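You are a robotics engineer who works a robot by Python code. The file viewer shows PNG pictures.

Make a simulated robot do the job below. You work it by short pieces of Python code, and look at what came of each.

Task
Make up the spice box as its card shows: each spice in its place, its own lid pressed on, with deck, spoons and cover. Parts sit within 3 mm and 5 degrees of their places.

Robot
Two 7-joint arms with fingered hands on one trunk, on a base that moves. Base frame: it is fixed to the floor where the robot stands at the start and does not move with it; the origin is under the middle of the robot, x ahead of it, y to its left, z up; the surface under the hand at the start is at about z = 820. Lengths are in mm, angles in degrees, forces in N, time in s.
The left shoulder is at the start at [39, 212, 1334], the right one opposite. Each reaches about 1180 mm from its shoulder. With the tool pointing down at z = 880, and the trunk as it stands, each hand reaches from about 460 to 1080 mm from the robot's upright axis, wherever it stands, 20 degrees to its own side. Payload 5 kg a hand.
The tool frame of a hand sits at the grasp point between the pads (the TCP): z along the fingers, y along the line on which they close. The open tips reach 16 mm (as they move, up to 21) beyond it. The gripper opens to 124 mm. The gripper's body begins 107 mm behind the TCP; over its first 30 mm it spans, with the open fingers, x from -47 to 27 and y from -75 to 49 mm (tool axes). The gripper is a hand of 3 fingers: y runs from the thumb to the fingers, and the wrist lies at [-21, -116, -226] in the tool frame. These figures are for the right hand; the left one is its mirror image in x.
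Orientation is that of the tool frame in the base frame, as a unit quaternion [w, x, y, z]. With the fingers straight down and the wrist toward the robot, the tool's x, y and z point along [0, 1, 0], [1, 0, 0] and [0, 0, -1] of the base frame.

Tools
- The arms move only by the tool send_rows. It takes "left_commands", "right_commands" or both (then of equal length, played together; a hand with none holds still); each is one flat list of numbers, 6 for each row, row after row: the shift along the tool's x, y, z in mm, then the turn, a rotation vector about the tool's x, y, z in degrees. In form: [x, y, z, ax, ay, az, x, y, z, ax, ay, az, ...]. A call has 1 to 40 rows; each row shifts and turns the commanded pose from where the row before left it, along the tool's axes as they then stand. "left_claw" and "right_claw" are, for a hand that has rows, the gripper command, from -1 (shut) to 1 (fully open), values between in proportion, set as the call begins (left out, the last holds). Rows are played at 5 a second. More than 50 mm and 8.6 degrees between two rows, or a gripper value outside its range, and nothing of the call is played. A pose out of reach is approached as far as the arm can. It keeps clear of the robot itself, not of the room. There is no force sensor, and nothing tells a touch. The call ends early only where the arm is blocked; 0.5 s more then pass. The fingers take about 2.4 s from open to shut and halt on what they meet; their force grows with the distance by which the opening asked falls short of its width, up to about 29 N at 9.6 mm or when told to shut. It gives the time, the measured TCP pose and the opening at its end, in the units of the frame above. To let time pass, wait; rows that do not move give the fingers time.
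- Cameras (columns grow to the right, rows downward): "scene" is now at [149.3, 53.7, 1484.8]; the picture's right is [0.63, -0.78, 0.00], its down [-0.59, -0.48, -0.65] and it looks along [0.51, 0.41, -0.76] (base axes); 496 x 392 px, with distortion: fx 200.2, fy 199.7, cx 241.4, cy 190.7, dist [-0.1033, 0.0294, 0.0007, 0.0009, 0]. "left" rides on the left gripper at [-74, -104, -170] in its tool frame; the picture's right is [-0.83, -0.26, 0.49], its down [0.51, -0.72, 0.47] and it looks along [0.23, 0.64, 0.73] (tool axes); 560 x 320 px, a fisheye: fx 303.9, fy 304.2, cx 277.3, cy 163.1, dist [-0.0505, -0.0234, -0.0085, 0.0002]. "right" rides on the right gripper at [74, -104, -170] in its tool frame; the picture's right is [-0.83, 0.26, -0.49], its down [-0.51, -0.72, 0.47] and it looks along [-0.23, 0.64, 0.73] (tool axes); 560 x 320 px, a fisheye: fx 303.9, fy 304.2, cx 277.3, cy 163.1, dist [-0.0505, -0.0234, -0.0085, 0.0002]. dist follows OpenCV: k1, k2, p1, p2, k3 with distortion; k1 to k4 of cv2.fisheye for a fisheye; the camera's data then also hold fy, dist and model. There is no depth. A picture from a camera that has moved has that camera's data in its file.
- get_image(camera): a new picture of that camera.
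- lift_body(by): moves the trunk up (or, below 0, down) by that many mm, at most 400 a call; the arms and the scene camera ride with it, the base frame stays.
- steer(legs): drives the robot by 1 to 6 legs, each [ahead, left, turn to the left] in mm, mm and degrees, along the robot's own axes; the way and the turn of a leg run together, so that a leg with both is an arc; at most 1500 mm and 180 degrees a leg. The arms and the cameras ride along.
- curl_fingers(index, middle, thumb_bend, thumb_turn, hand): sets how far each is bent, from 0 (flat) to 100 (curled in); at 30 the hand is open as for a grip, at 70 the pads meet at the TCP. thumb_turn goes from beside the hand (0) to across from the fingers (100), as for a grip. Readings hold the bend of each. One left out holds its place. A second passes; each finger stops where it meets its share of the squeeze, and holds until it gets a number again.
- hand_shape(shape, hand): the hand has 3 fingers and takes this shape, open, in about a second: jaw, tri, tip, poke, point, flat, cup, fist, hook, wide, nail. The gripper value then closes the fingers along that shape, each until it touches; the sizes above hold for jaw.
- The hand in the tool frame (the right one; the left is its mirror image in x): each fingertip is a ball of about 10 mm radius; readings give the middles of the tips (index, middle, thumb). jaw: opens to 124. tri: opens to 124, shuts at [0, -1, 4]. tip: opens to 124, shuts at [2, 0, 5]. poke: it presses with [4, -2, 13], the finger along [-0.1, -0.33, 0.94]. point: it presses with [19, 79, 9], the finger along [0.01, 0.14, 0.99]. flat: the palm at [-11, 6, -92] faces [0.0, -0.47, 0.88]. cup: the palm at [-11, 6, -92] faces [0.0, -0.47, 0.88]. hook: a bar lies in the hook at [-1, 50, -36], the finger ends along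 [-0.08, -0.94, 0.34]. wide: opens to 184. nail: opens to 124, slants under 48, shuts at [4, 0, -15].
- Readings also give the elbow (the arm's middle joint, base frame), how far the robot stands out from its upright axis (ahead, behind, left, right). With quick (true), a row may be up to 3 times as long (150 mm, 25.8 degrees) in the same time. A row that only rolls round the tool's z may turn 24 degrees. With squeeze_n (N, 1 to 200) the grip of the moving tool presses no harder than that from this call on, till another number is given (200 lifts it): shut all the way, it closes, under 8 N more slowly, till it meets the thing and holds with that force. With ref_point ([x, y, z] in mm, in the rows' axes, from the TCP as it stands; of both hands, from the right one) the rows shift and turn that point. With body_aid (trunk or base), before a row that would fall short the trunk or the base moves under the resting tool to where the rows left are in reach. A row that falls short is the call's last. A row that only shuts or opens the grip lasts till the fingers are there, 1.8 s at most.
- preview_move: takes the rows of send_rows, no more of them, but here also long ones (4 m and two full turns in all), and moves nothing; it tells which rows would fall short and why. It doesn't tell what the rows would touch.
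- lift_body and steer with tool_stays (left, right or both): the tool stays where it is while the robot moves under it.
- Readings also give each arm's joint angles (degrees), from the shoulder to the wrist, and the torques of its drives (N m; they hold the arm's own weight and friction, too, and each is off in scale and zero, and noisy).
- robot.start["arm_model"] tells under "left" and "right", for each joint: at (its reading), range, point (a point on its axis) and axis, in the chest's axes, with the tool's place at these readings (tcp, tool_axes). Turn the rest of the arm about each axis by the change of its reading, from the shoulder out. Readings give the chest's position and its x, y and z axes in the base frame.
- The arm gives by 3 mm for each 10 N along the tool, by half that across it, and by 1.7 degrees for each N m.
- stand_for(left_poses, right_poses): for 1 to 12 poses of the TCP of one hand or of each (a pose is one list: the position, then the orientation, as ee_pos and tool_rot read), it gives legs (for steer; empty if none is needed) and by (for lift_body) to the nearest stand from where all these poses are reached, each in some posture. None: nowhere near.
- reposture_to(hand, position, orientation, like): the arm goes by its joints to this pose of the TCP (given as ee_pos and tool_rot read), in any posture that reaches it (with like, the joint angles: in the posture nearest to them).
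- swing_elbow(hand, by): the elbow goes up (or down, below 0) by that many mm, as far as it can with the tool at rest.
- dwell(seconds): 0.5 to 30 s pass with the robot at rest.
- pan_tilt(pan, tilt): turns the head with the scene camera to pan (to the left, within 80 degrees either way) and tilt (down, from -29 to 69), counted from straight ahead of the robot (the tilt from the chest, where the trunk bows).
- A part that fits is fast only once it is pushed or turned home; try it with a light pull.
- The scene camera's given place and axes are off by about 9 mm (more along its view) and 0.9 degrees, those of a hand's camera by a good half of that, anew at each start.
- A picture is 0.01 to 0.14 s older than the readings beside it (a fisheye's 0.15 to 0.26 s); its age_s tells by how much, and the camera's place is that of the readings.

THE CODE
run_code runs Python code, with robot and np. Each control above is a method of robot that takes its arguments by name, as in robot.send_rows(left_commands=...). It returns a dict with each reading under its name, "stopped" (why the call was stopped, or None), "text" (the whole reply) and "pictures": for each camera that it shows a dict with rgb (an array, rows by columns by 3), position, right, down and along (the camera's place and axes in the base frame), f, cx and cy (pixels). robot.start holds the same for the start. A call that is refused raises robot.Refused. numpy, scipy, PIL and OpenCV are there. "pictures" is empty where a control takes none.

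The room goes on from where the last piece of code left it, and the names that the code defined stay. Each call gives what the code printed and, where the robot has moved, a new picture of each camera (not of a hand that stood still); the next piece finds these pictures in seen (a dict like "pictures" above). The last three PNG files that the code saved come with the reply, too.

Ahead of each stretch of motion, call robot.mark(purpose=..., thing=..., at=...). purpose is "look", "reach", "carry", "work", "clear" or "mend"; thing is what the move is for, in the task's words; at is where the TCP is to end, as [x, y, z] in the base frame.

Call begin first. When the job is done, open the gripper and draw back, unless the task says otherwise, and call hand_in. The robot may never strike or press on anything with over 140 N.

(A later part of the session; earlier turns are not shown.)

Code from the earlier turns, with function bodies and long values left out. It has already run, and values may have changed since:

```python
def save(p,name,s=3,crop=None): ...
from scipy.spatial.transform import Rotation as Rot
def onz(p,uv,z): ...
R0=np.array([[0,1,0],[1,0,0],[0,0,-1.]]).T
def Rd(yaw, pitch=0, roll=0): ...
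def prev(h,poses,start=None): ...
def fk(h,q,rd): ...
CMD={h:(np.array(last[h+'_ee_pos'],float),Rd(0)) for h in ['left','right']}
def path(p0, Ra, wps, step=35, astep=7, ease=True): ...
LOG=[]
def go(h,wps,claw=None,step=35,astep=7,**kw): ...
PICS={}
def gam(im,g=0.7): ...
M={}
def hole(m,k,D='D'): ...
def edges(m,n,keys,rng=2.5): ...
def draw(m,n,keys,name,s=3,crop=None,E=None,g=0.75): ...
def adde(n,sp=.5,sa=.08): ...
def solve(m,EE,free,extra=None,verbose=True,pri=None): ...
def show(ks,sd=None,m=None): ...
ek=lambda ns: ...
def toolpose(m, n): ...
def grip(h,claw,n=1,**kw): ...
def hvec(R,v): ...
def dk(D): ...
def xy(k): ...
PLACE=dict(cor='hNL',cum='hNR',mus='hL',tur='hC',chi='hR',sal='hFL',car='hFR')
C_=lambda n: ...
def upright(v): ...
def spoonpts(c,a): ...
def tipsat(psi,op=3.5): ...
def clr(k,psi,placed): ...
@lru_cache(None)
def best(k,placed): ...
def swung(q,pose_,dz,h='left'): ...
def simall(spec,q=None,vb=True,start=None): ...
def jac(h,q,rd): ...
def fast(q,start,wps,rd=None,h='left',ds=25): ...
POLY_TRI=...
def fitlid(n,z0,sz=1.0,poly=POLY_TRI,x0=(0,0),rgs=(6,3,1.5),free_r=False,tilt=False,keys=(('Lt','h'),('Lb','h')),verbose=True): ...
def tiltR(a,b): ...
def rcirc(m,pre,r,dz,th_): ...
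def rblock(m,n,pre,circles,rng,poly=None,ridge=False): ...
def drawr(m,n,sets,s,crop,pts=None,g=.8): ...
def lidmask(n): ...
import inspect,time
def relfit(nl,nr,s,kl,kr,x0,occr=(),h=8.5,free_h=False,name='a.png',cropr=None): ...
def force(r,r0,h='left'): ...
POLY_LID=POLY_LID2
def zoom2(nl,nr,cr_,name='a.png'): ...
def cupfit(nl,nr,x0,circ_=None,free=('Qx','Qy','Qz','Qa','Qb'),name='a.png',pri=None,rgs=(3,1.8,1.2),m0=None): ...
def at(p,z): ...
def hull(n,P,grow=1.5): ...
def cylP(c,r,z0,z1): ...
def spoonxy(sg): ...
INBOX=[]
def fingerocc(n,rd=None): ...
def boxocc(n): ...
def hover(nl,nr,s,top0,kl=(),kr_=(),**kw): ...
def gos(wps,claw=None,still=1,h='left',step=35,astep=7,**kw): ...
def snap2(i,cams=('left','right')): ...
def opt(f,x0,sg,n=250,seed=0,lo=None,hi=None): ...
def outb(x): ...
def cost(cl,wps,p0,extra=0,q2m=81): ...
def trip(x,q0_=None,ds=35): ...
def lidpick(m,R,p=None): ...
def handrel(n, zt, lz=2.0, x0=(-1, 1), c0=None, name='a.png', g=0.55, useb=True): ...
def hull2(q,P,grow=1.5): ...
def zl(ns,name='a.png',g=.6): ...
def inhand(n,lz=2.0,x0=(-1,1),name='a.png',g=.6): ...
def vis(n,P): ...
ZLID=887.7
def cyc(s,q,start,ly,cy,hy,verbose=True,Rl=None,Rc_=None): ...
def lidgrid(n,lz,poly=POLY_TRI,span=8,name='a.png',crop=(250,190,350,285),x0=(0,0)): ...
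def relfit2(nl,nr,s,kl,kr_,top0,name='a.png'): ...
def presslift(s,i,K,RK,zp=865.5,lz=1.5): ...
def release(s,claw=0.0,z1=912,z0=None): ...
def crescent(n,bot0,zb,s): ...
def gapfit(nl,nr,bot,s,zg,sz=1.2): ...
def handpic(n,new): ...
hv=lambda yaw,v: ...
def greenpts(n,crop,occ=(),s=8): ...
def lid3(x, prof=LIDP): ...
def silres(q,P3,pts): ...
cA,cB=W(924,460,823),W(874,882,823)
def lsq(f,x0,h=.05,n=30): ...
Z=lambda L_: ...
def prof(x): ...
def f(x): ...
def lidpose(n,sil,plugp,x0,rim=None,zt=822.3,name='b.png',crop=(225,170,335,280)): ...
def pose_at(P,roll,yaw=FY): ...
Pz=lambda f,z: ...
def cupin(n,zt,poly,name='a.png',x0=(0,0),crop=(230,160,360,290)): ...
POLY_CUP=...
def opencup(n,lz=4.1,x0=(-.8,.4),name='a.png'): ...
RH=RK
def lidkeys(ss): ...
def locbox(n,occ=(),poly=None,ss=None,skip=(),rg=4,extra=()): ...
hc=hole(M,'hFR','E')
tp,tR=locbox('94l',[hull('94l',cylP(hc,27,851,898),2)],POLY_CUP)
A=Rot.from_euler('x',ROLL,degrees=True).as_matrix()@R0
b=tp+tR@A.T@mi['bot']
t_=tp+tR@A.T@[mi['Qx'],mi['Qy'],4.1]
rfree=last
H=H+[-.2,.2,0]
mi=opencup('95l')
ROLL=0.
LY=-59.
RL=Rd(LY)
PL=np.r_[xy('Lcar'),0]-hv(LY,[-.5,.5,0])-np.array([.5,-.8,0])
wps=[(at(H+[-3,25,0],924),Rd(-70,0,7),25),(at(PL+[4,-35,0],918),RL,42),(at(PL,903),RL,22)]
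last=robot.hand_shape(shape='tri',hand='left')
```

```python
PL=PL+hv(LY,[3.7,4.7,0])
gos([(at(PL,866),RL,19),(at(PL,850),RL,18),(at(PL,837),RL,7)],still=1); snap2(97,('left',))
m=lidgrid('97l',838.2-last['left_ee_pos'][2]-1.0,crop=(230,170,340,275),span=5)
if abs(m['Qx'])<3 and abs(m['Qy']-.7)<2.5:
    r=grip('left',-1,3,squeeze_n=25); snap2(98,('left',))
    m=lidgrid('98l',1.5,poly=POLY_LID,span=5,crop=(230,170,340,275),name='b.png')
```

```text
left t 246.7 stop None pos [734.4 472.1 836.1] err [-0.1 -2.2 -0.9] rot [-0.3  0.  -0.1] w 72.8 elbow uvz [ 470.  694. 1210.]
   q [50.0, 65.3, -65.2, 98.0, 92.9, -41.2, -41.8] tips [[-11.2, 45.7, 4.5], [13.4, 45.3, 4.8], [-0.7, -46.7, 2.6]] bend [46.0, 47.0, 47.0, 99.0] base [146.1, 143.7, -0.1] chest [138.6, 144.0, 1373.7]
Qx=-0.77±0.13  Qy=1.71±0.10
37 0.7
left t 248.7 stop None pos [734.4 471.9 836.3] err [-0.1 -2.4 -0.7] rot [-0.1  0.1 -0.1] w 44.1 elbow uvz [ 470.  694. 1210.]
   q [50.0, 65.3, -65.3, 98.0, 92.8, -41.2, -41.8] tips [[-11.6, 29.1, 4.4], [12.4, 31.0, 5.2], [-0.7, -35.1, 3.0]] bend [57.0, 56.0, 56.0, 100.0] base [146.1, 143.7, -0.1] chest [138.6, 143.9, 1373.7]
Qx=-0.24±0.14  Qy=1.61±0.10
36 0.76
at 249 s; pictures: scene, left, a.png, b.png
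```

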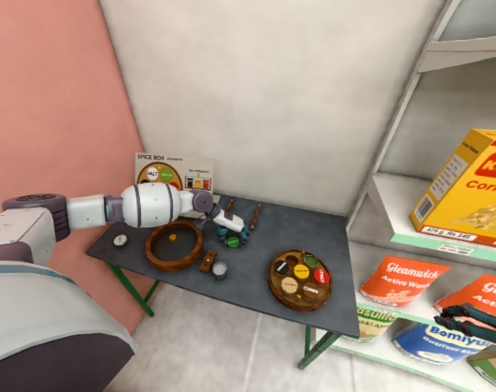

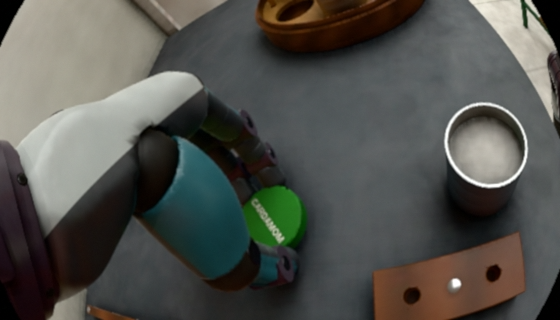

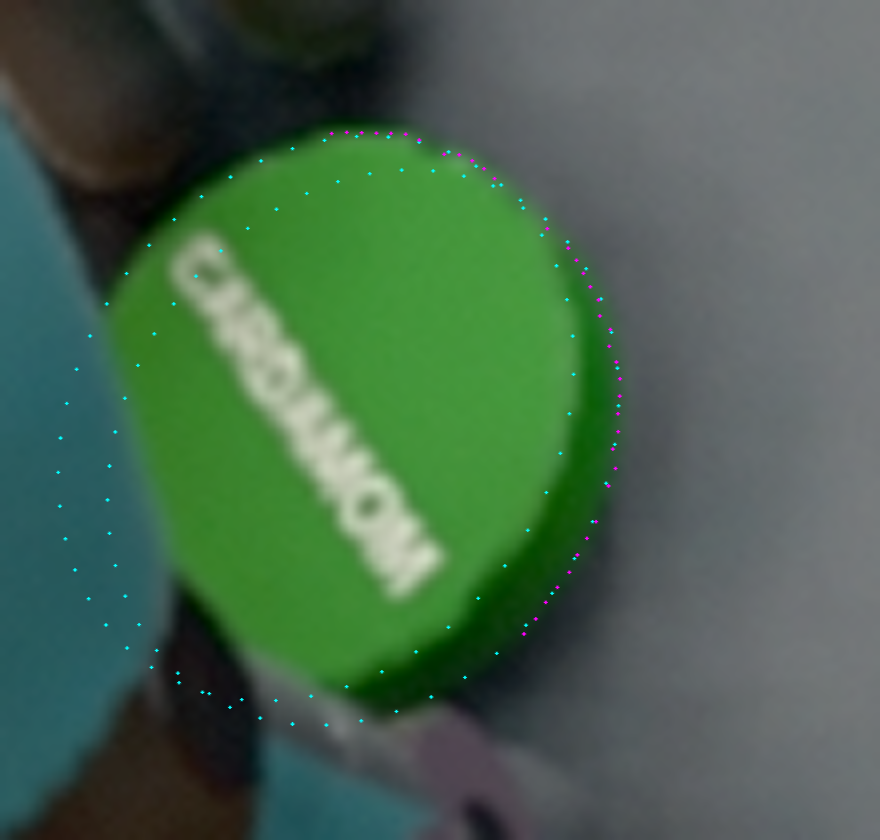

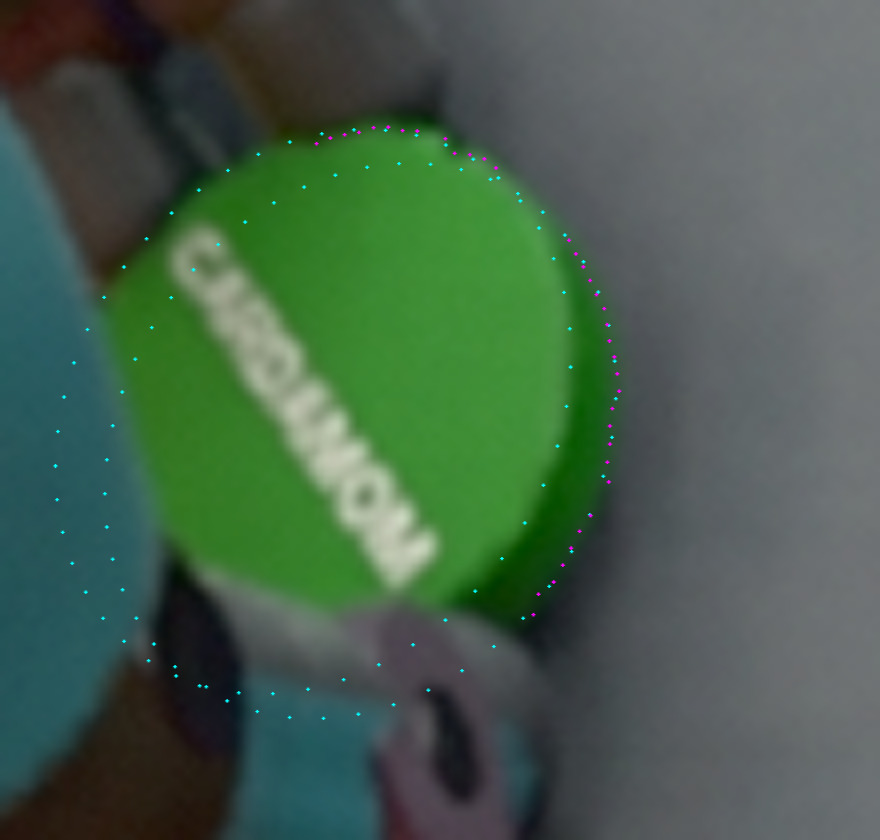

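```python
KY=-59.; RK=Rd(KY); hc=hole(M,'hFR','E')
K=np.r_[hc,0]-hv(KY,[-.7,1.6,0])-np.array([.6,-1.5,0])
robot.mark(purpose='carry',thing='cardamom lid',at=list(at(K,885)))
wps=[(at(PL,858),RL,11),(at(PL+[3,-25,0],895),RL,25),(at(PL+[10,-90,0],918),RL,35),(at(K+[-2,24,0],918),RK,35),(at(K,911),RK,15),(at(K,897),RK,6)]
print(fast(last['left_joint angles'],CMD['left'],wps+[(at(K,873),RK)])[:2])
gos(wps,still=3); snap2(99)
def boxlid(nl,nr,s,lz=1.5,x0=(-.7,1.6)):
    hc=hole(M,PLACE[s],'E'); zt=CMD['left'][0][2]
    tp,tR=locbox(nl,[hull(nl,cylP(hc,28,851,zt+3),2)],POLY_LID); print('true-cmd',(tp-CMD['left'][0]).round(1))
    o=handrel(nl,tp[2]-8.3,lz=lz,x0=x0); mm=o['rim'][0]
    print('lid-hole (landmarks)',(tp+hvec(tR,[mm['Qx'],mm['Qy'],lz])-np.r_[hc,0]).round(1),'cup-lid base',hvec(tR,[mm['Kx']-mm['Qx'],mm['Ky']-mm['Qy'],0]).round(1))
    return o
o=boxlid('99l','99r','car'); save(gam(PICS['99r']['rgb'],.75),'b.png',10,crop=(170,40,270,130))
```

```text
(array([ 59.1,  38.2, -71. , 102.2,  58.5, -52.1,   0.2]), {'jl': 35, 'q2': 66, 'lsh': 183, 'rsh': 248, 'wall': 160, 'tab': 110, 'body': 217})
left t 253.0 stop None pos [765.1 150.3 896.1] err [-0.3 -0.3 -0.9] rot [-0.3  0.  -0.1] w 44.0 elbow uvz [ 592.  523. 1133.]
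   q [60.5, 38.7, -70.7, 103.8, 59.7, -53.3, 0.8] tips [[-11.6, 29.1, 4.4], [12.4, 31.0, 5.2], [-0.7, -35.1, 3.0]] bend [57.0, 56.0, 57.0, 100.0] base [146.1, 143.7, -0.1] chest [138.8, 144.0, 1373.5]
{'99l': (275, 0.54)}
true-cmd [ 0.9 -2.  -2.1]
Qx=-0.82±0.12  Qy=1.33±0.10
rim 20 cup-lid (hand frame) [-1.3 -0.5] sd [0.3 0.2]
foot 1 cup-lid (hand frame) [0.2 0.8] sd [4.9 1.2]
lid-hole (landmarks) [  0.   -0.5 896.4] cup-lid base [-1.1  0.9 -0. ]
at 253 s; pictures: scene, left, a.png, b.png
```

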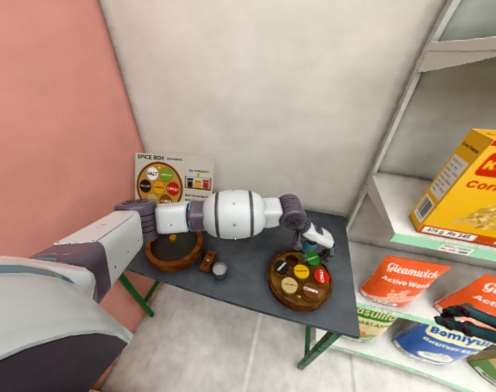

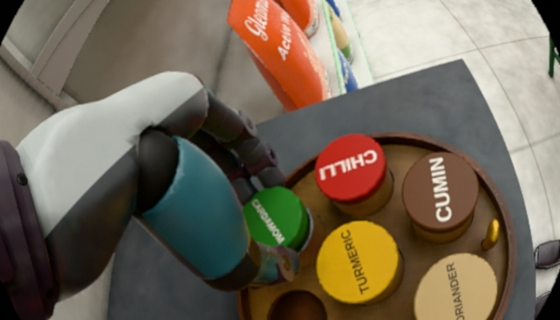

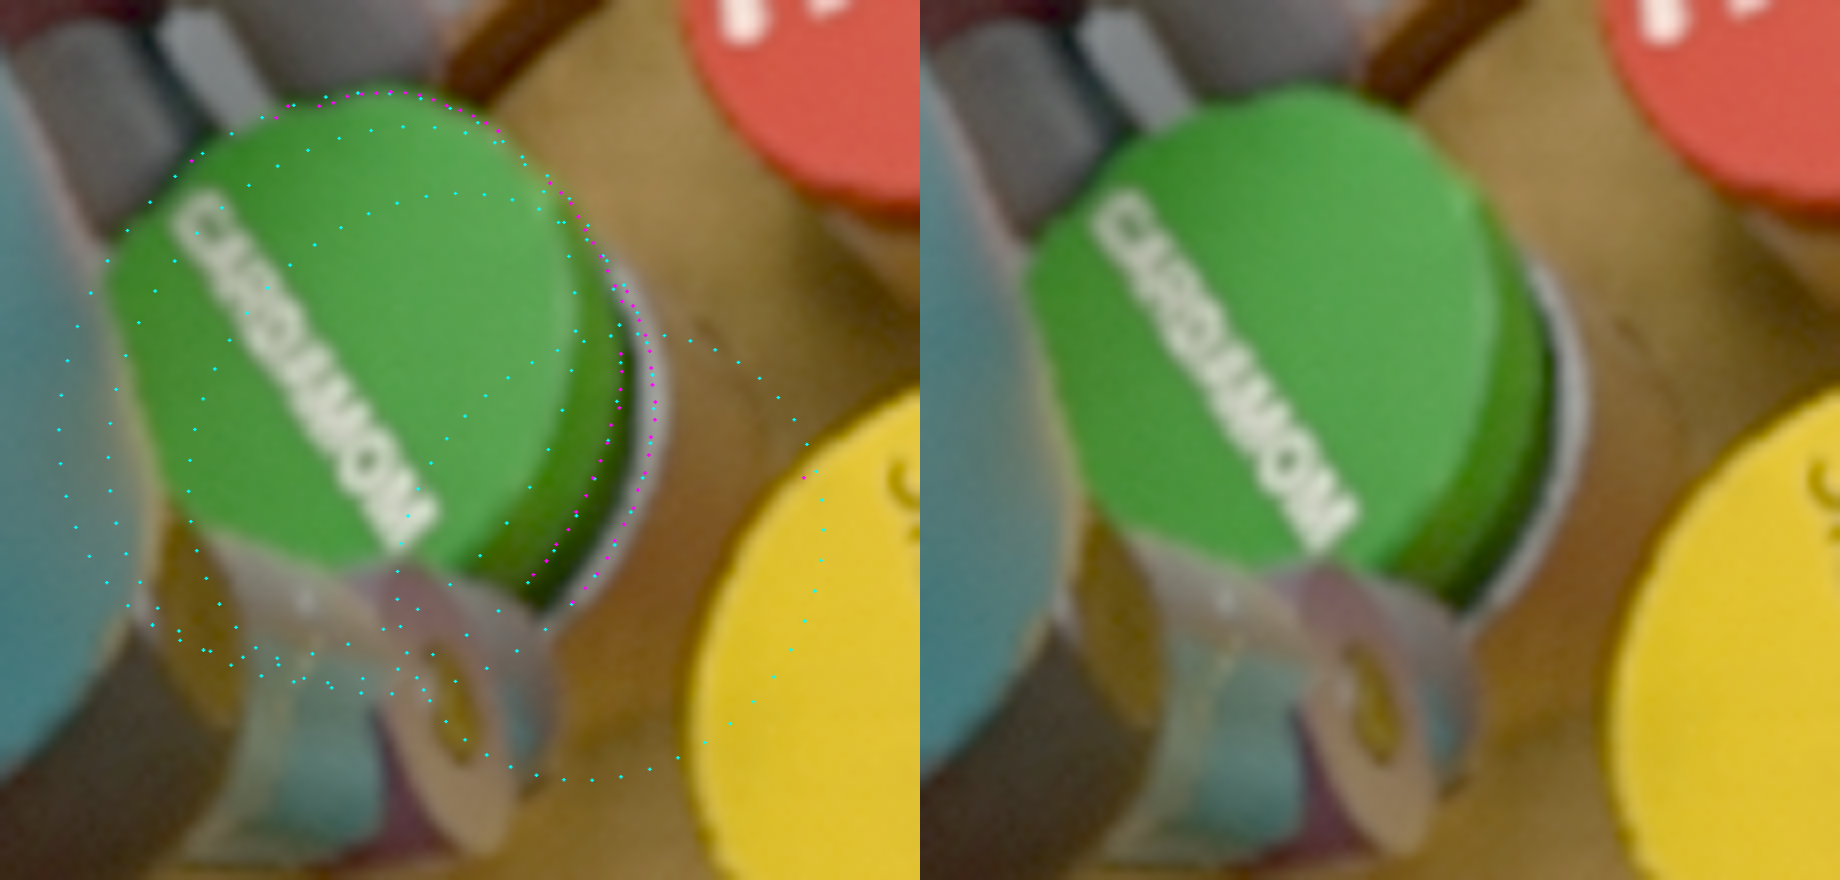

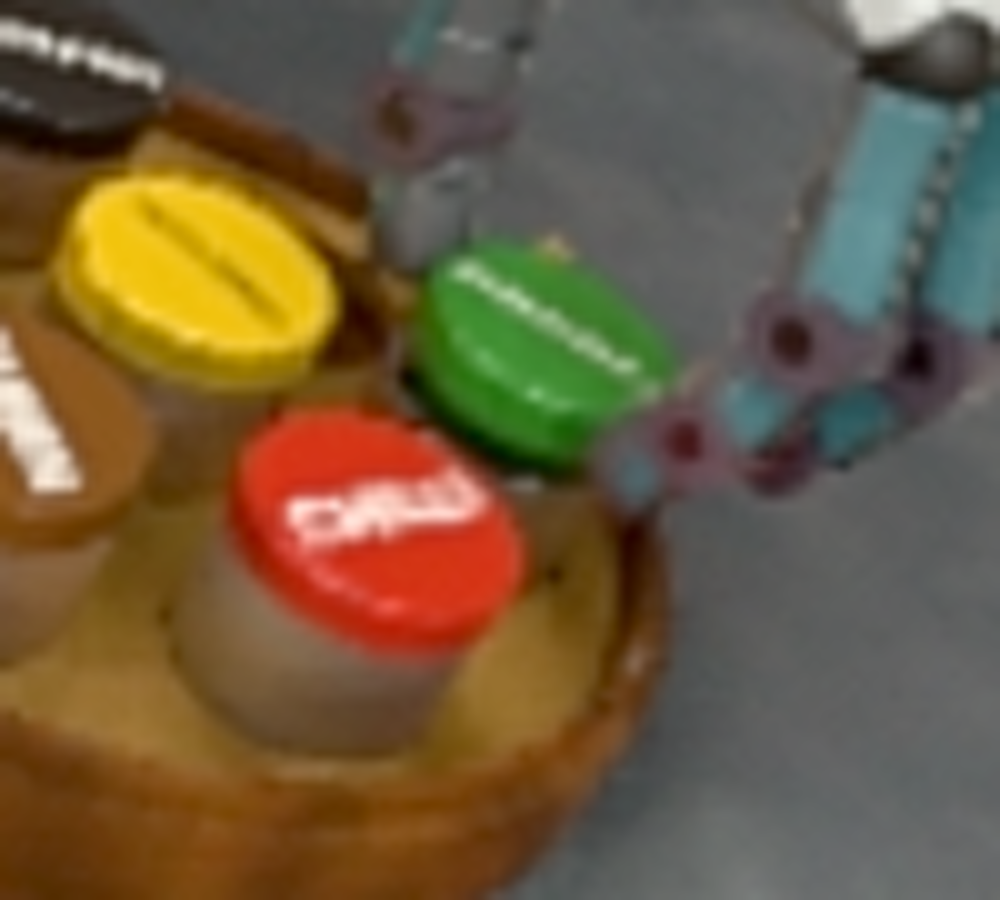

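```python
K=K+[-.3,.7,0]; rfree=last
robot.mark(purpose='work',thing='cardamom lid',at=list(at(K,885)))
go('left',[(at(K,892),RK,5),(at(K,883),RK,5)]); print(force(last,rfree))
if last['left_ee_pos'][2]<887.5:
    go('left',[(at(K,873.5),RK,5)]); print(force(last,rfree))
    gos([(at(K,897),RK,8)],still=2); snap2(100)
    zoom2('100l','100r',(185,45)); zl(['99l','100l'],'b.png')
```

```text
left t 254.2 stop None pos [764.9 150.6 884.1] err [-0.2 -0.7  1.1] rot [-0.1 -0.  -0.1] w 44.0 elbow uvz [ 590.  519. 1130.]
   q [59.8, 38.5, -70.9, 103.0, 59.3, -52.4, 0.2] tips [[-11.6, 29.1, 4.4], [12.4, 31.0, 5.2], [-0.7, -35.1, 3.0]] bend [57.0, 57.0, 57.0, 100.0] base [146.0, 143.7, -0.1] chest [137.9, 144.9, 1371.5]
(array([-3.1,  2.1,  8. ]), array([ 0.2, -0.1, -0.1, -0.2,  0.3, -0.4, -0.1]))
left t 255.0 stop None pos [765.7 149.3 881.8] err [ 0.6 -2.   8.3] rot [-0.6 -0.4 -0.1] w 44.8 elbow uvz [ 593.  516. 1133.]
   q [60.1, 38.5, -71.7, 102.6, 59.3, -51.5, 0.4] tips [[-11.6, 28.8, 3.7], [13.2, 29.5, 3.9], [0.2, -36.0, 3.3]] bend [57.0, 58.0, 56.0, 100.0] base [146.1, 143.7, -0.1] chest [137.1, 143.5, 1375.1]
(array([-1.1,  1.3, 19. ]), array([ 1.5, -0.4, -1.5, -0.2,  0. , -1.2, -0.2]))
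left t 256.1 stop None pos [764.8 150.2 894.6] err [-0.3 -1.1 -2.4] rot [-0.2 -0.2 -0.3] w 44.2 elbow uvz [ 595.  520. 1135.]
   q [60.9, 38.9, -71.2, 103.8, 59.8, -52.9, 0.9] tips [[-12.1, 29.8, 5.2], [13.5, 30.3, 5.6], [0.7, -35.2, 3.1]] bend [57.0, 57.0, 57.0, 100.0] base [146.1, 143.6, -0.1] chest [140.1, 143.2, 1375.2]
at 256 s; pictures: scene, a.png, b.png
```

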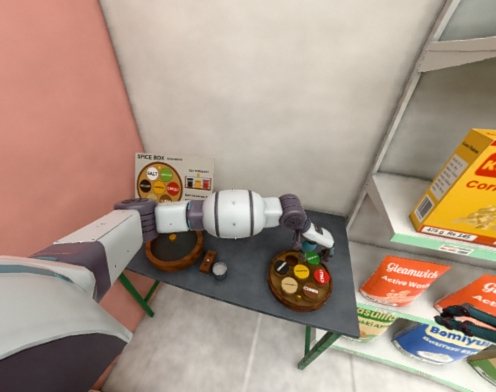

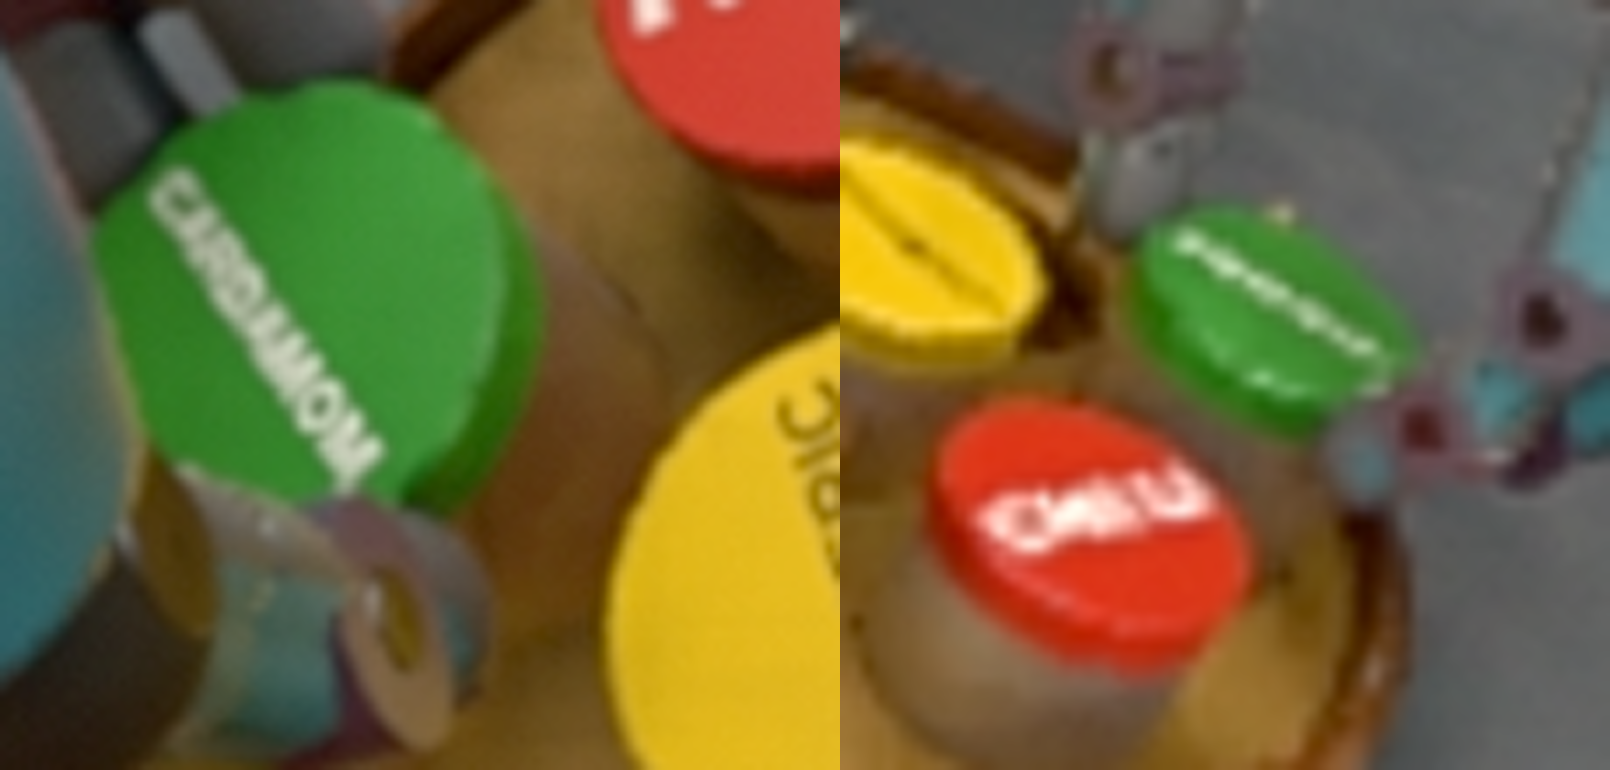

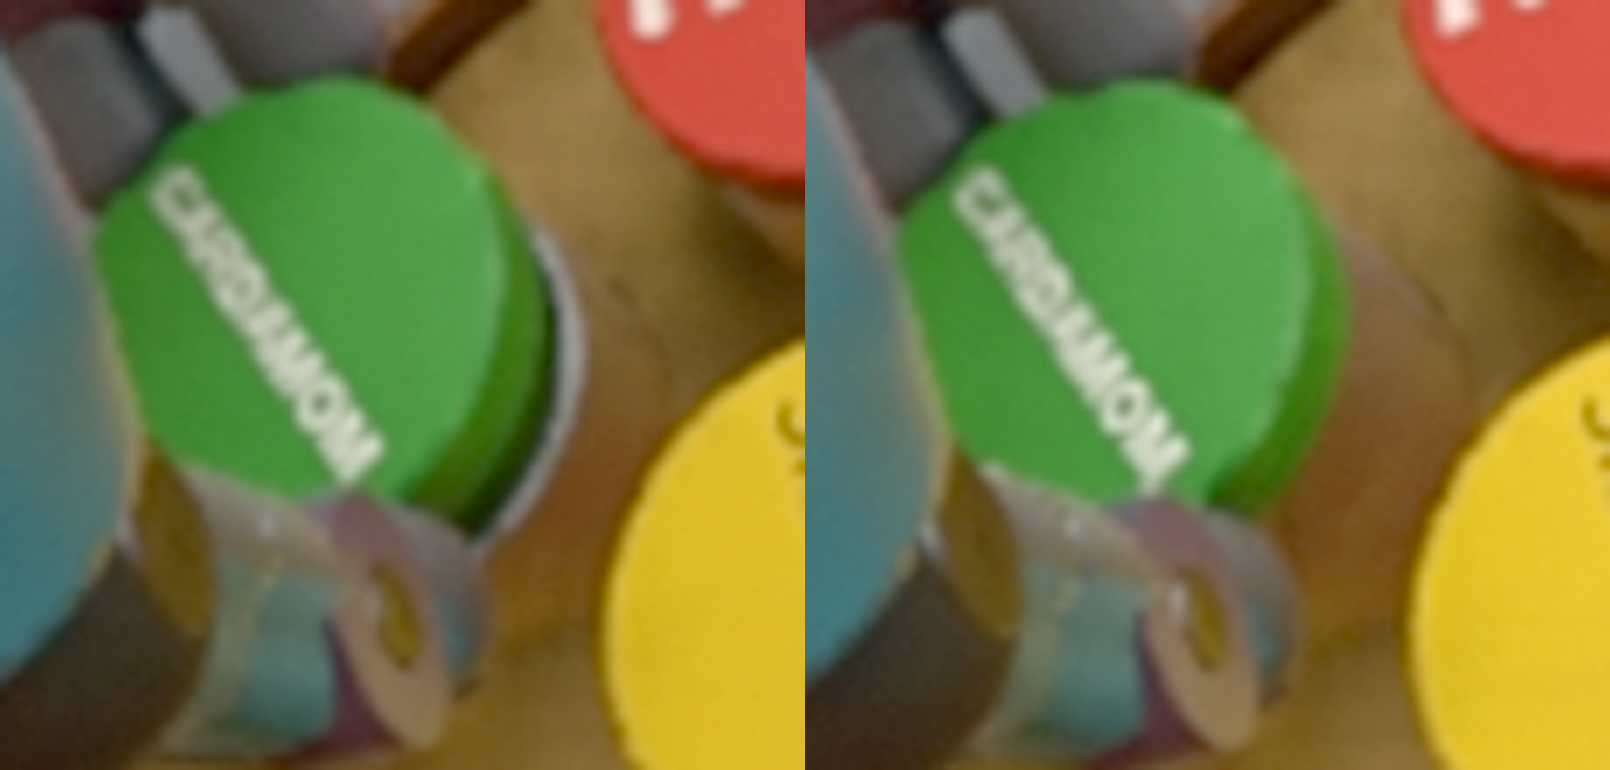

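```python
robot.mark(purpose='carry',thing='cardamom cup',at=list(at(K,884)))
gos([(at(K,883.5),RK,7)],still=0); print(force(last,rfree))
q0=np.array(last['left_joint angles']); H=K.copy(); RH=RK
Ls,Cs,Hs=xy('Lsal'),xy('Csal'),hole(M,'hFL','E')
def trip(x,q0_=None,ds=35):
    ly,cy=x[3],x[4]
    wps=[(at(H,912),RH),(at(H+[-10,35,0],932),Rd(-53)),((x[0],x[1],935),Rd(x[2])),(at(Ls+[10,-25],912),Rd(ly)),(at(Ls,837),Rd(ly)),(at(Ls,870),Rd(ly)),(at(Ls+[5,-30],900),Rd(ly)),((x[5],x[6],925),Rd(x[7])),(at(Cs+[-3,25],908),Rd(cy)),(at(Cs,876),Rd(cy)),
         (at(Cs,920),Rd(cy)),((715,330,928),Rd((cy+10.7)/2)),(at(Hs+[5,25],928),Rd(10.7)),(at(Hs,884),Rd(10.7))]
    q,cl,mk=fast(q0 if q0_ is None else q0_,CMD['left'],wps,ds=ds)
    ys=np.array([-53,x[2],ly,x[7],cy,10.7])
    return cost(cl,wps,CMD['left'][0],np.abs(np.diff(ys)).sum()/6+max(0,55-cl['lsh']),q2m=200),cl,q.round(),[mk[4],mk[9],mk[-1]],wps
lo=[500,300,-60,-40,-40,480,550,-40]; hi=[850,800,80,90,60,800,800,80]
t0=time.time()
for sd_,x0 in enumerate(([640,550,-20,20,10,540,690,15],[640,550,-40,-10,0,540,690,0],[640,550,10,60,20,540,690,40])):
    x,b=opt(trip,x0,[40,60,12,12,10,40,50,12],n=200,seed=sd_,lo=lo,hi=hi); print(x.round(),b[:4],round(time.time()-t0))
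```

```text
left t 257.0 stop None pos [765.  150.4 883.9] err [-0.1 -0.9  0.4] rot [-0.3 -0.1 -0.1] w 44.2 elbow uvz [ 591.  517. 1131.]
   q [60.1, 38.6, -71.4, 102.9, 59.3, -52.0, 0.4] tips [[-12.1, 29.8, 5.2], [12.6, 30.3, 3.4], [0.2, -36.3, 2.9]] bend [57.0, 57.0, 57.0, 100.0] base [146.1, 143.7, -0.1] chest [139.5, 144.2, 1374.5]
(array([-0.6,  1.1,  4.3]), array([ 0.2, -0. , -0.2,  0. , -0. , -0. , -0.2]))
[704. 300.  31.  54. -14. 520. 739.  48.] (np.float64(215.90289378737856), {'jl': 8, 'q2': 108, 'lsh': 55, 'rsh': 249, 'wall': 79, 'tab': 79, 'body': 178}, array([ 42.,  32., -55., 114.,  11., -90.,  67.]), [array([ 326.,  779., 1449.]), array([ 370.,  763., 1271.]), array([ 519.,  502., 1038.])]) 11
[715. 574.  -7.   3.   8. 501. 748. -31.] (np.float64(239.03894587266402), {'jl': 5, 'q2': 121, 'lsh': 53, 'rsh': 249, 'wall': 35, 'tab': 113, 'body': 209}, array([  84.,   38., -107.,  114.,   30.,  -77.,  103.]), [array([ 390.,  753., 1485.]), array([ 447.,  740., 1318.]), array([ 653.,  516., 1274.])]) 23
[679. 411. -19.  69. -13. 566. 577.  19.] (np.float64(220.39843765566198), {'jl': 8, 'q2': 104, 'lsh': 55, 'rsh': 249, 'wall': 75, 'tab': 111, 'body': 200}, array([ 49.,  36., -64., 114.,  15., -89.,  75.]), [array([ 316.,  785., 1422.]), array([ 382.,  762., 1286.]), array([ 550.,  520., 1080.])]) 37
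at 257 s; pictures: scene, left
```

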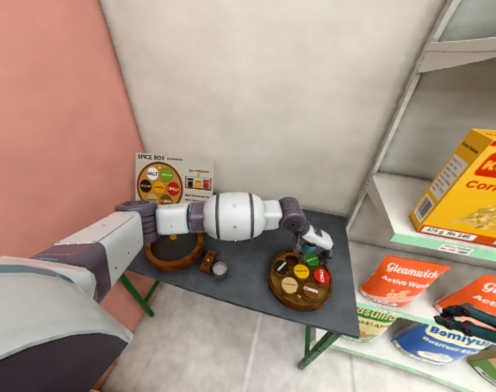

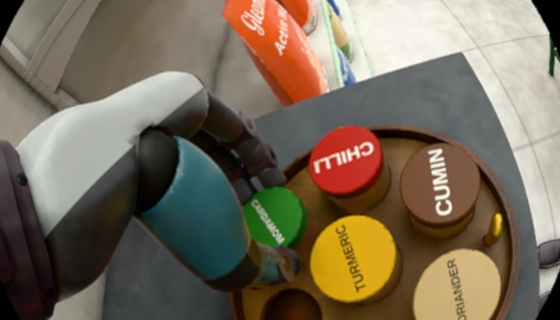

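```python
KN=np.array([603.2,683.0]); BX=np.array([M['Ex'],M['Ey']])
def covertrip(q,start,ky,by,ds=30):
    wps=[(at(start[0],915),start[1]),(at(start[0]+[-10,30,0],935),start[1]),(at(KN+[5,-25],935),Rd(ky)),(at(KN,892),Rd(ky)),(at(KN,930),Rd(ky)),(at(KN+[25,-130],975),Rd(ky)),(at(BX,980),Rd(by)),(at(BX,923),Rd(by))]
    q,cl,mk=fast(q,start,wps,ds=ds); return q.round(),cl,mk[3],mk[-1]
for x in ([640,520,-5,40,10.7,540,690,28],[650,480,0,50,10.7,540,690,32],[640,520,-15,30,10.7,540,690,20],[660,450,5,55,0,530,720,40]):
    print(x)
    for dz in (-20,0,20):
        qq=swung(q0,None,dz) if dz else q0; qq=qq[0] if isinstance(qq,tuple) else qq
        b=trip(x,qq,ds=20); print('  ',dz,b[1:4])
    b=trip(x,ds=20); qe=fast(q0,CMD['left'],b[4],ds=20)[0]
    for ky,by in ((10,-10),(0,0),(-15,-15)): print('     cover',ky,by,covertrip(qe,b[4][-1],ky,by))
```

```text
[640, 520, -5, 40, 10.7, 540, 690, 28]
   -20 ({'jl': 5, 'q2': 107, 'lsh': 33, 'rsh': 247, 'wall': 74, 'tab': 112, 'body': 203}, array([ 51.,  37., -67., 114.,  17., -88.,  77.]), [array([ 304.,  785., 1437.]), array([ 400.,  745., 1243.]), array([ 558.,  520., 1089.])])
   0 ({'jl': 5, 'q2': 107, 'lsh': 28, 'rsh': 247, 'wall': 73, 'tab': 113, 'body': 205}, array([ 55.,  38., -71., 114.,  18., -87.,  80.]), [array([ 296.,  787., 1432.]), array([ 408.,  745., 1252.]), array([ 572.,  525., 1110.])])
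   20 ({'jl': 5, 'q2': 106, 'lsh': 24, 'rsh': 247, 'wall': 71, 'tab': 113, 'body': 205}, array([ 59.,  39., -76., 114.,  20., -86.,  83.]), [array([ 289.,  789., 1426.]), array([ 415.,  744., 1261.]), array([ 585.,  528., 1130.])])
     cover 10 -10 (array([ 55.,  39., -71., 123.,  23., -82.,  65.]), {'jl': 9, 'q2': 98, 'lsh': 84, 'rsh': 241, 'wall': 75, 'tab': 132, 'body': 196}, array([ 328.,  785., 1391.]), array([ 577.,  528., 1119.]))
     cover 0 0 (array([ 55.,  37., -71., 123.,  20., -89.,  74.]), {'jl': 9, 'q2': 98, 'lsh': 81, 'rsh': 241, 'wall': 74, 'tab': 132, 'body': 187}, array([ 324.,  786., 1396.]), array([ 580.,  509., 1109.]))
     cover -15 -15 (array([ 55.,  41., -71., 123.,  25., -78.,  61.]), {'jl': 11, 'q2': 98, 'lsh': 81, 'rsh': 241, 'wall': 74, 'tab': 132, 'body': 202}, array([ 323.,  786., 1397.]), array([ 575.,  536., 1123.]))
[650, 480, 0, 50, 10.7, 540, 690, 32]
   -20 ({'jl': 5, 'q2': 107, 'lsh': 45, 'rsh': 247, 'wall': 77, 'tab': 103, 'body': 195}, array([ 48.,  36., -63., 114.,  15., -89.,  74.]), [array([ 316.,  783., 1439.]), array([ 392.,  745., 1233.]), array([ 545.,  515., 1071.])])
   0 ({'jl': 5, 'q2': 106, 'lsh': 37, 'rsh': 247, 'wall': 75, 'tab': 112, 'body': 205}, array([ 52.,  37., -68., 114.,  17., -88.,  77.]), [array([ 308.,  785., 1433.]), array([ 401.,  745., 1244.]), array([ 560.,  521., 1092.])])
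   20 ({'jl': 5, 'q2': 106, 'lsh': 33, 'rsh': 247, 'wall': 73, 'tab': 112, 'body': 205}, array([ 55.,  38., -72., 114.,  19., -87.,  80.]), [array([ 300.,  787., 1426.]), array([ 409.,  745., 1253.]), array([ 574.,  525., 1112.])])
     cover 10 -10 (array([ 52.,  38., -67., 123.,  22., -83.,  62.]), {'jl': 9, 'q2': 98, 'lsh': 88, 'rsh': 241, 'wall': 76, 'tab': 115, 'body': 192}, array([ 331.,  784., 1396.]), array([ 565.,  524., 1099.]))
     cover 0 0 (array([ 51.,  36., -68., 123.,  18., -90.,  71.]), {'jl': 9, 'q2': 99, 'lsh': 85, 'rsh': 241, 'wall': 76, 'tab': 115, 'body': 182}, array([ 327.,  785., 1401.]), array([ 567.,  505., 1089.]))
     cover -15 -15 (array([ 52.,  40., -67., 123.,  24., -79.,  58.]), {'jl': 11, 'q2': 99, 'lsh': 85, 'rsh': 241, 'wall': 75, 'tab': 115, 'body': 198}, array([ 327.,  785., 1402.]), array([ 563.,  532., 1104.]))
[640, 520, -15, 30, 10.7, 540, 690, 20]
   -20 ({'jl': 5, 'q2': 107, 'lsh': 23, 'rsh': 247, 'wall': 70, 'tab': 113, 'body': 205}, array([ 56.,  38., -73., 114.,  19., -87.,  81.]), [array([ 289.,  788., 1430.]), array([ 411.,  744., 1256.]), array([ 577.,  526., 1118.])])
   0 ({'jl': 5, 'q2': 107, 'lsh': 20, 'rsh': 247, 'wall': 70, 'tab': 113, 'body': 205}, array([ 60.,  39., -78., 114.,  21., -86.,  84.]), [array([ 282.,  790., 1425.]), array([ 417.,  744., 1264.]), array([ 589.,  528., 1137.])])
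   20 ({'jl': 5, 'q2': 107, 'lsh': 18, 'rsh': 247, 'wall': 69, 'tab': 113, 'body': 205}, array([ 63.,  40., -82., 114.,  22., -84.,  87.]), [array([ 276.,  791., 1420.]), array([ 423.,  743., 1271.]), array([ 600.,  529., 1156.])])
     cover 10 -10 (array([ 61.,  41., -77., 123.,  24., -80.,  70.]), {'jl': 9, 'q2': 97, 'lsh': 78, 'rsh': 241, 'wall': 73, 'tab': 145, 'body': 202}, array([ 324.,  786., 1386.]), array([ 594.,  532., 1149.]))
     cover 0 0 (array([ 60.,  38., -78., 123.,  22., -88.,  79.]), {'jl': 9, 'q2': 98, 'lsh': 75, 'rsh': 241, 'wall': 72, 'tab': 145, 'body': 193}, array([ 319.,  787., 1390.]), array([ 599.,  514., 1139.]))
     cover -15 -15 (array([ 61.,  42., -77., 123.,  26., -76.,  65.]), {'jl': 11, 'q2': 98, 'lsh': 75, 'rsh': 241, 'wall': 72, 'tab': 145, 'body': 208}, array([ 318.,  787., 1390.]), array([ 592.,  540., 1153.]))
[660, 450, 5, 55, 0, 530, 720, 40]
   -20 ({'jl': 6, 'q2': 107, 'lsh': 51, 'rsh': 247, 'wall': 78, 'tab': 92, 'body': 188}, array([ 45.,  34., -60., 114.,  14., -90.,  71.]), [array([ 322.,  782., 1439.]), array([ 381.,  754., 1248.]), array([ 535.,  509., 1057.])])
   0 ({'jl': 6, 'q2': 106, 'lsh': 43, 'rsh': 247, 'wall': 76, 'tab': 110, 'body': 199}, array([ 49.,  36., -64., 114.,  16., -89.,  75.]), [array([ 313.,  784., 1432.]), array([ 390.,  754., 1259.]), array([ 551.,  517., 1078.])])
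   20 ({'jl': 6, 'q2': 105, 'lsh': 38, 'rsh': 247, 'wall': 74, 'tab': 112, 'body': 208}, array([ 53.,  37., -69., 114.,  18., -88.,  78.]), [array([ 306.,  786., 1426.]), array([ 397.,  753., 1267.]), array([ 565.,  523., 1099.])])
     cover 10 -10 (array([ 49.,  37., -64., 123.,  21., -84.,  60.]), {'jl': 9, 'q2': 98, 'lsh': 92, 'rsh': 241, 'wall': 77, 'tab': 103, 'body': 188}, array([ 334.,  783., 1399.]), array([ 555.,  519., 1084.]))
     cover 0 0 (array([ 49.,  35., -64., 123.,  17., -91.,  69.]), {'jl': 9, 'q2': 99, 'lsh': 89, 'rsh': 241, 'wall': 77, 'tab': 103, 'body': 178}, array([ 330.,  784., 1405.]), array([ 557.,  500., 1074.]))
     cover -15 -15 (array([ 49.,  39., -64., 123.,  23., -80.,  56.]), {'jl': 11, 'q2': 99, 'lsh': 89, 'rsh': 241, 'wall': 77, 'tab': 103, 'body': 194}, array([ 330.,  784., 1406.]), array([ 554.,  527., 1089.]))
at 257 s; pictures: none, as the robot has not moved
```

```python
release('car')
LY=52.; RL=Rd(LY); PL=np.r_[Ls,0]-hv(LY,[-.5,.7,0])-np.array([.3,-.5,0])
wps=[(at(H+[-10,30,0],930),Rd(-53),28),((672,425,935),Rd(8),40),(at(PL+[10,-28,0],916),RL,44),(at(PL,900),RL,22),(at(PL,885),RL,10)]
q,cl,mk=fast(last['left_joint angles'],CMD['left'],wps+[(at(PL,837),RL)],ds=15); print(q.round(),cl,mk[-1],len(path(*CMD['left'],wps)),prev('left',[w[:2] for w in wps])['text'].split('\n')[0])
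if cl['lsh']>35:
    robot.mark(purpose='reach',thing='salt lid',at=list(at(PL,837)))
    gos(wps,claw=.18,still=3); snap2(101)
    m=lidgrid('101l',838.2-last['left_ee_pos'][2]-.5); save(gam(PICS['101r']['rgb'],.75),'b.png',6,crop=(110,0,290,150))
```

```text
left t 259.3 stop None pos [764.7 150.6 910.2] err [-0.4 -0.7 -1.8] rot [-0.3 -0.1 -0.1] w 62.0 elbow uvz [ 593.  519. 1142.]
   q [61.5, 39.1, -70.5, 104.8, 60.3, -54.3, 1.4] tips [[-12.2, 39.9, 5.1], [12.7, 41.4, 4.9], [0.8, -41.2, 3.3]] bend [50.0, 50.0, 50.0, 100.0] base [146.1, 143.7, -0.1] chest [137.9, 143.7, 1373.9]
[ 30. 100. -74. 102.  21. -32. 115.] {'jl': 13, 'q2': 107, 'lsh': 39, 'rsh': 249, 'wall': 76, 'tab': 124, 'body': 219} [ 313.  784. 1429.] 27 every row is in reach
left t 265.4 stop None pos [499.9 926.8 880.5] err [-0.5 -1.7 -4.5] rot [-0.  -0.1  0.1] w 69.9 elbow uvz [ 305.  780. 1457.]
   q [28.1, 104.2, -71.5, 105.2, 25.3, -32.3, 112.0] tips [[-11.6, 46.0, 5.2], [13.1, 46.2, 5.3], [-0.4, -47.0, 2.9]] bend [47.0, 47.0, 50.0, 100.0] base [146.1, 143.7, -0.1] chest [136.8, 144.4, 1375.7]
Qx=-0.30±0.10  Qy=-0.17±0.10
69 0.36
at 265 s; pictures: scene, left, a.png, b.png
```

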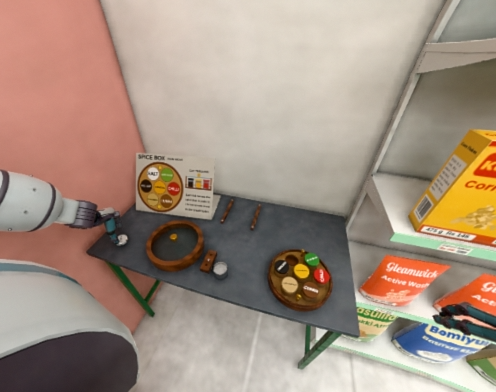

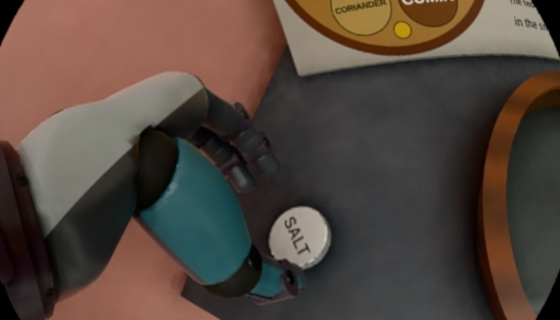

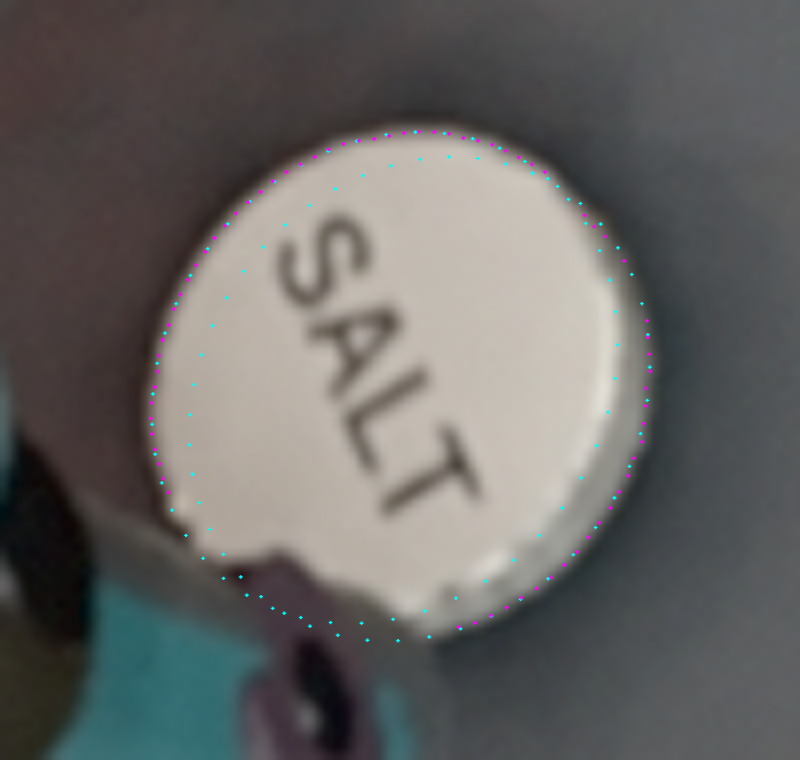

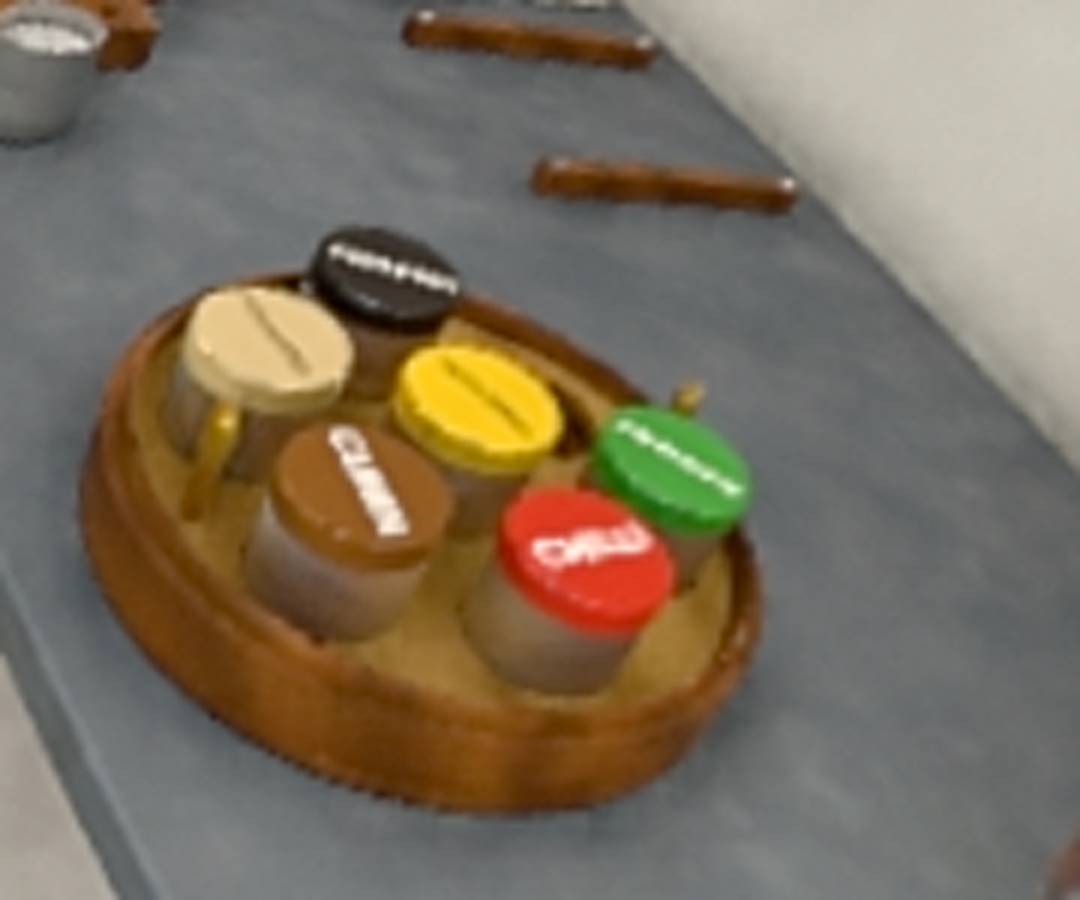

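```python
print(last['text'])
for n,zr,pol in (('101l',880.5,POLY_TRI),('60l',883.9,POLY_TRI),('75l',884.6,POLY_TRI),('38l',None,POLY_TRI)):
    hn=n+'h'; p=handpic(n,hn); p['poly']=pol; p['occ']=[]; m=dict(M)
    for i in range(6): m[hn+'e'+str(i)]=0.
    m0=lidgrid(n,-45,name=None); m.update(Qx=m0['Qx'],Qy=m0['Qy'],Qz=-45.,Qa=0.,Qb=0.); LC=[(27.0,0,'far'),(27.3,-8.5,'near')]
    for rg in (1.5,1.2,1.2):
        f,p1=rblock(m,hn,'Q',LC,rg); sd=solve(m,{},['Qx','Qy','Qz'],[f],verbose=False)
    print(n,zr); show(['Qx','Qy','Qz'],sd,m)
print(fk('left',np.array(last['left_joint angles']),last)[0] if 'fk' in globals() else '')
print([ (r['left_ee_pos'],r['left_joint torques']) for r in LOG if 840<r['left_ee_pos'][1]<1020 and r['left_ee_pos'][2]>880][-5:])
P=onz(C_('101l'),np.array([300,75.5]),823); print('card corner',P,cB)
```

```text
time_s: 265.4
left_ee_pos: [499.9, 926.8, 880.5]
left_tool_rot: [0.001, 0.325, 0.946, 0.0]
left_gripper_width: 69.9
left_shape: tri
left_bend: [47.0, 47.0, 50.0, 100.0]
left_fingertips: [[-11.6, 46.0, 5.2], [13.1, 46.2, 5.3], [-0.4, -47.0, 2.9]]
left_joint angles: [28.1, 104.2, -71.5, 105.2, 25.3, -32.3, 112.0]
left_joint torques: [7.96, 26.57, 12.25, -3.47, -0.44, -0.69, 0.37]
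left_elbow: [140.8, 826.2, 1457.0]
right_ee_pos: [570.2, -199.6, 1035.1]
right_tool_rot: [0.033, 0.381, 0.92, 0.08]
right_gripper_width: 123.7
right_shape: jaw
right_bend: [30.0, 30.0, 30.0, 97.0]
right_fingertips: [[8.8, 71.2, 4.4], [-16.6, 71.9, 5.2], [0.0, -71.7, 2.3]]
right_joint angles: [-3.2, 115.3, -26.5, 133.3, 44.1, 2.6, 37.0]
right_joint torques: [19.38, 28.09, 8.04, 1.67, 0.18, 1.12, -0.14]
right_elbow: [229.4, -507.1, 1552.9]
left joints allow a turn about the tool's z of: [360.0, -120.0]
trunk travel left (down, up): [-554.0, 10.0]
robot x, y, heading: [146.1, 143.7, -0.1]
stands out: [506.0, 260.0, 869.0, 745.0]
chest position: [136.8, 144.4, 1375.7]
chest axes: [[0.989, -0.0015, -0.1478], [0.0015, 1.0, 0.0001], [0.1478, -0.0003, 0.989]]
head pan, tilt: [28.1, 38.0]
Qx=0.89±0.10  Qy=0.44±0.10
69 0.39
101l 880.5
Qx=-0.24±0.32  Qy=-0.14±0.18  Qz=-42.91±0.56
Qx=-2.69±0.10  Qy=-2.27±0.10
73 0.48
60l 883.9
Qx=-1.34±0.31  Qy=-1.66±0.17  Qz=-47.56±0.57
Qx=-0.99±0.10  Qy=-0.61±0.10
69 0.33
75l 884.6
Qx=-0.57±0.33  Qy=-0.38±0.18  Qz=-45.78±0.59
Qx=-3.21±0.10  Qy=-1.09±0.10
69 0.42
38l None
Qx=-2.62±0.33  Qy=-0.81±0.18  Qz=-46.11±0.60
[[ 156.8  272.3 1372.8]
 [ 156.9  356.1 1372.8]
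 [ 145.2  495.3 1406. ]
 [ 139.9  828.2 1456. ]
 [ 228.7  859.7 1344.8]
 [ 411.2  850.5 1106.5]
 [ 431.7  876.6 1062.5]]
[([645.5, 917.4, 884.0], [10.88, 25.58, 17.7, 2.79, -0.93, 0.67, 0.42]), ([601.8, 1009.9, 883.6], [10.57, 31.01, 14.15, -5.92, 0.09, 1.1, 0.33]), ([548.9, 852.5, 888.6], [8.14, 26.78, 13.53, -2.74, -0.4, -0.07, 0.15]), ([552.7, 853.1, 890.9], [8.27, 26.71, 14.04, -1.62, -0.32, -0.05, 0.23]), ([499.9, 926.8, 880.5], [7.96, 26.57, 12.25, -3.47, -0.44, -0.69, 0.37])]
card corner [ 679.1 1041.7  823. ] [ 677.  1040.9  823. ]
at 265 s; pictures: none, as the robot has not moved
```

```python
PL=PL+hv(LY,[0,-.7,0])
go('left',[(at(PL,855),RL,16),(at(PL,842),RL,7)])
e=last['left_ee_pos'][2]-842
if last['left_ee_pos'][2]>837.6: go('left',[(at(PL,max(836.3,836.4-e)),RL,7)])
r=grip('left',-1,3,squeeze_n=25); snap2(102,('left',))
m=lidgrid('102l',1.5,poly=POLY_LID,span=5,crop=(230,170,340,275))
```

```text
left t 266.7 stop None pos [501.2 926.  840. ] err [ 0.2 -2.  -2. ] rot [-0.1 -0.1  0.1] w 69.9 elbow uvz [ 318.  786. 1424.]
   q [28.3, 100.0, -73.6, 102.2, 20.8, -32.6, 115.3] tips [[-11.6, 46.0, 5.2], [13.1, 46.2, 5.3], [-0.4, -47.0, 2.9]] bend [47.0, 47.0, 50.0, 100.0] base [146.1, 143.7, -0.1] chest [137.1, 144.7, 1375.7]
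left t 267.4 stop None pos [500.7 926.1 835.7] err [-0.3 -1.9 -2.7] rot [0.  0.  0.1] w 69.9 elbow uvz [ 317.  784. 1421.]
   q [28.3, 99.6, -73.7, 101.8, 20.5, -32.6, 115.5] tips [[-11.6, 46.0, 5.2], [13.1, 46.2, 5.3], [-0.4, -47.0, 2.9]] bend [47.0, 47.0, 50.0, 100.0] base [146.1, 143.7, -0.1] chest [137.0, 144.7, 1375.7]
left t 269.2 stop None pos [500.6 925.8 835.7] err [-0.4 -2.2 -2.7] rot [-0.  -0.1  0.1] w 45.0 elbow uvz [ 317.  784. 1421.]
   q [28.3, 99.6, -73.7, 101.8, 20.5, -32.6, 115.5] tips [[-11.8, 31.7, 4.4], [11.4, 32.7, 4.9], [0.2, -34.6, 3.0]] bend [56.0, 56.0, 56.0, 100.0] base [146.1, 143.7, -0.1] chest [137.0, 144.5, 1375.7]
Qx=0.26±0.14  Qy=1.31±0.10
33 0.47
at 269 s; pictures: scene, left, a.png
```

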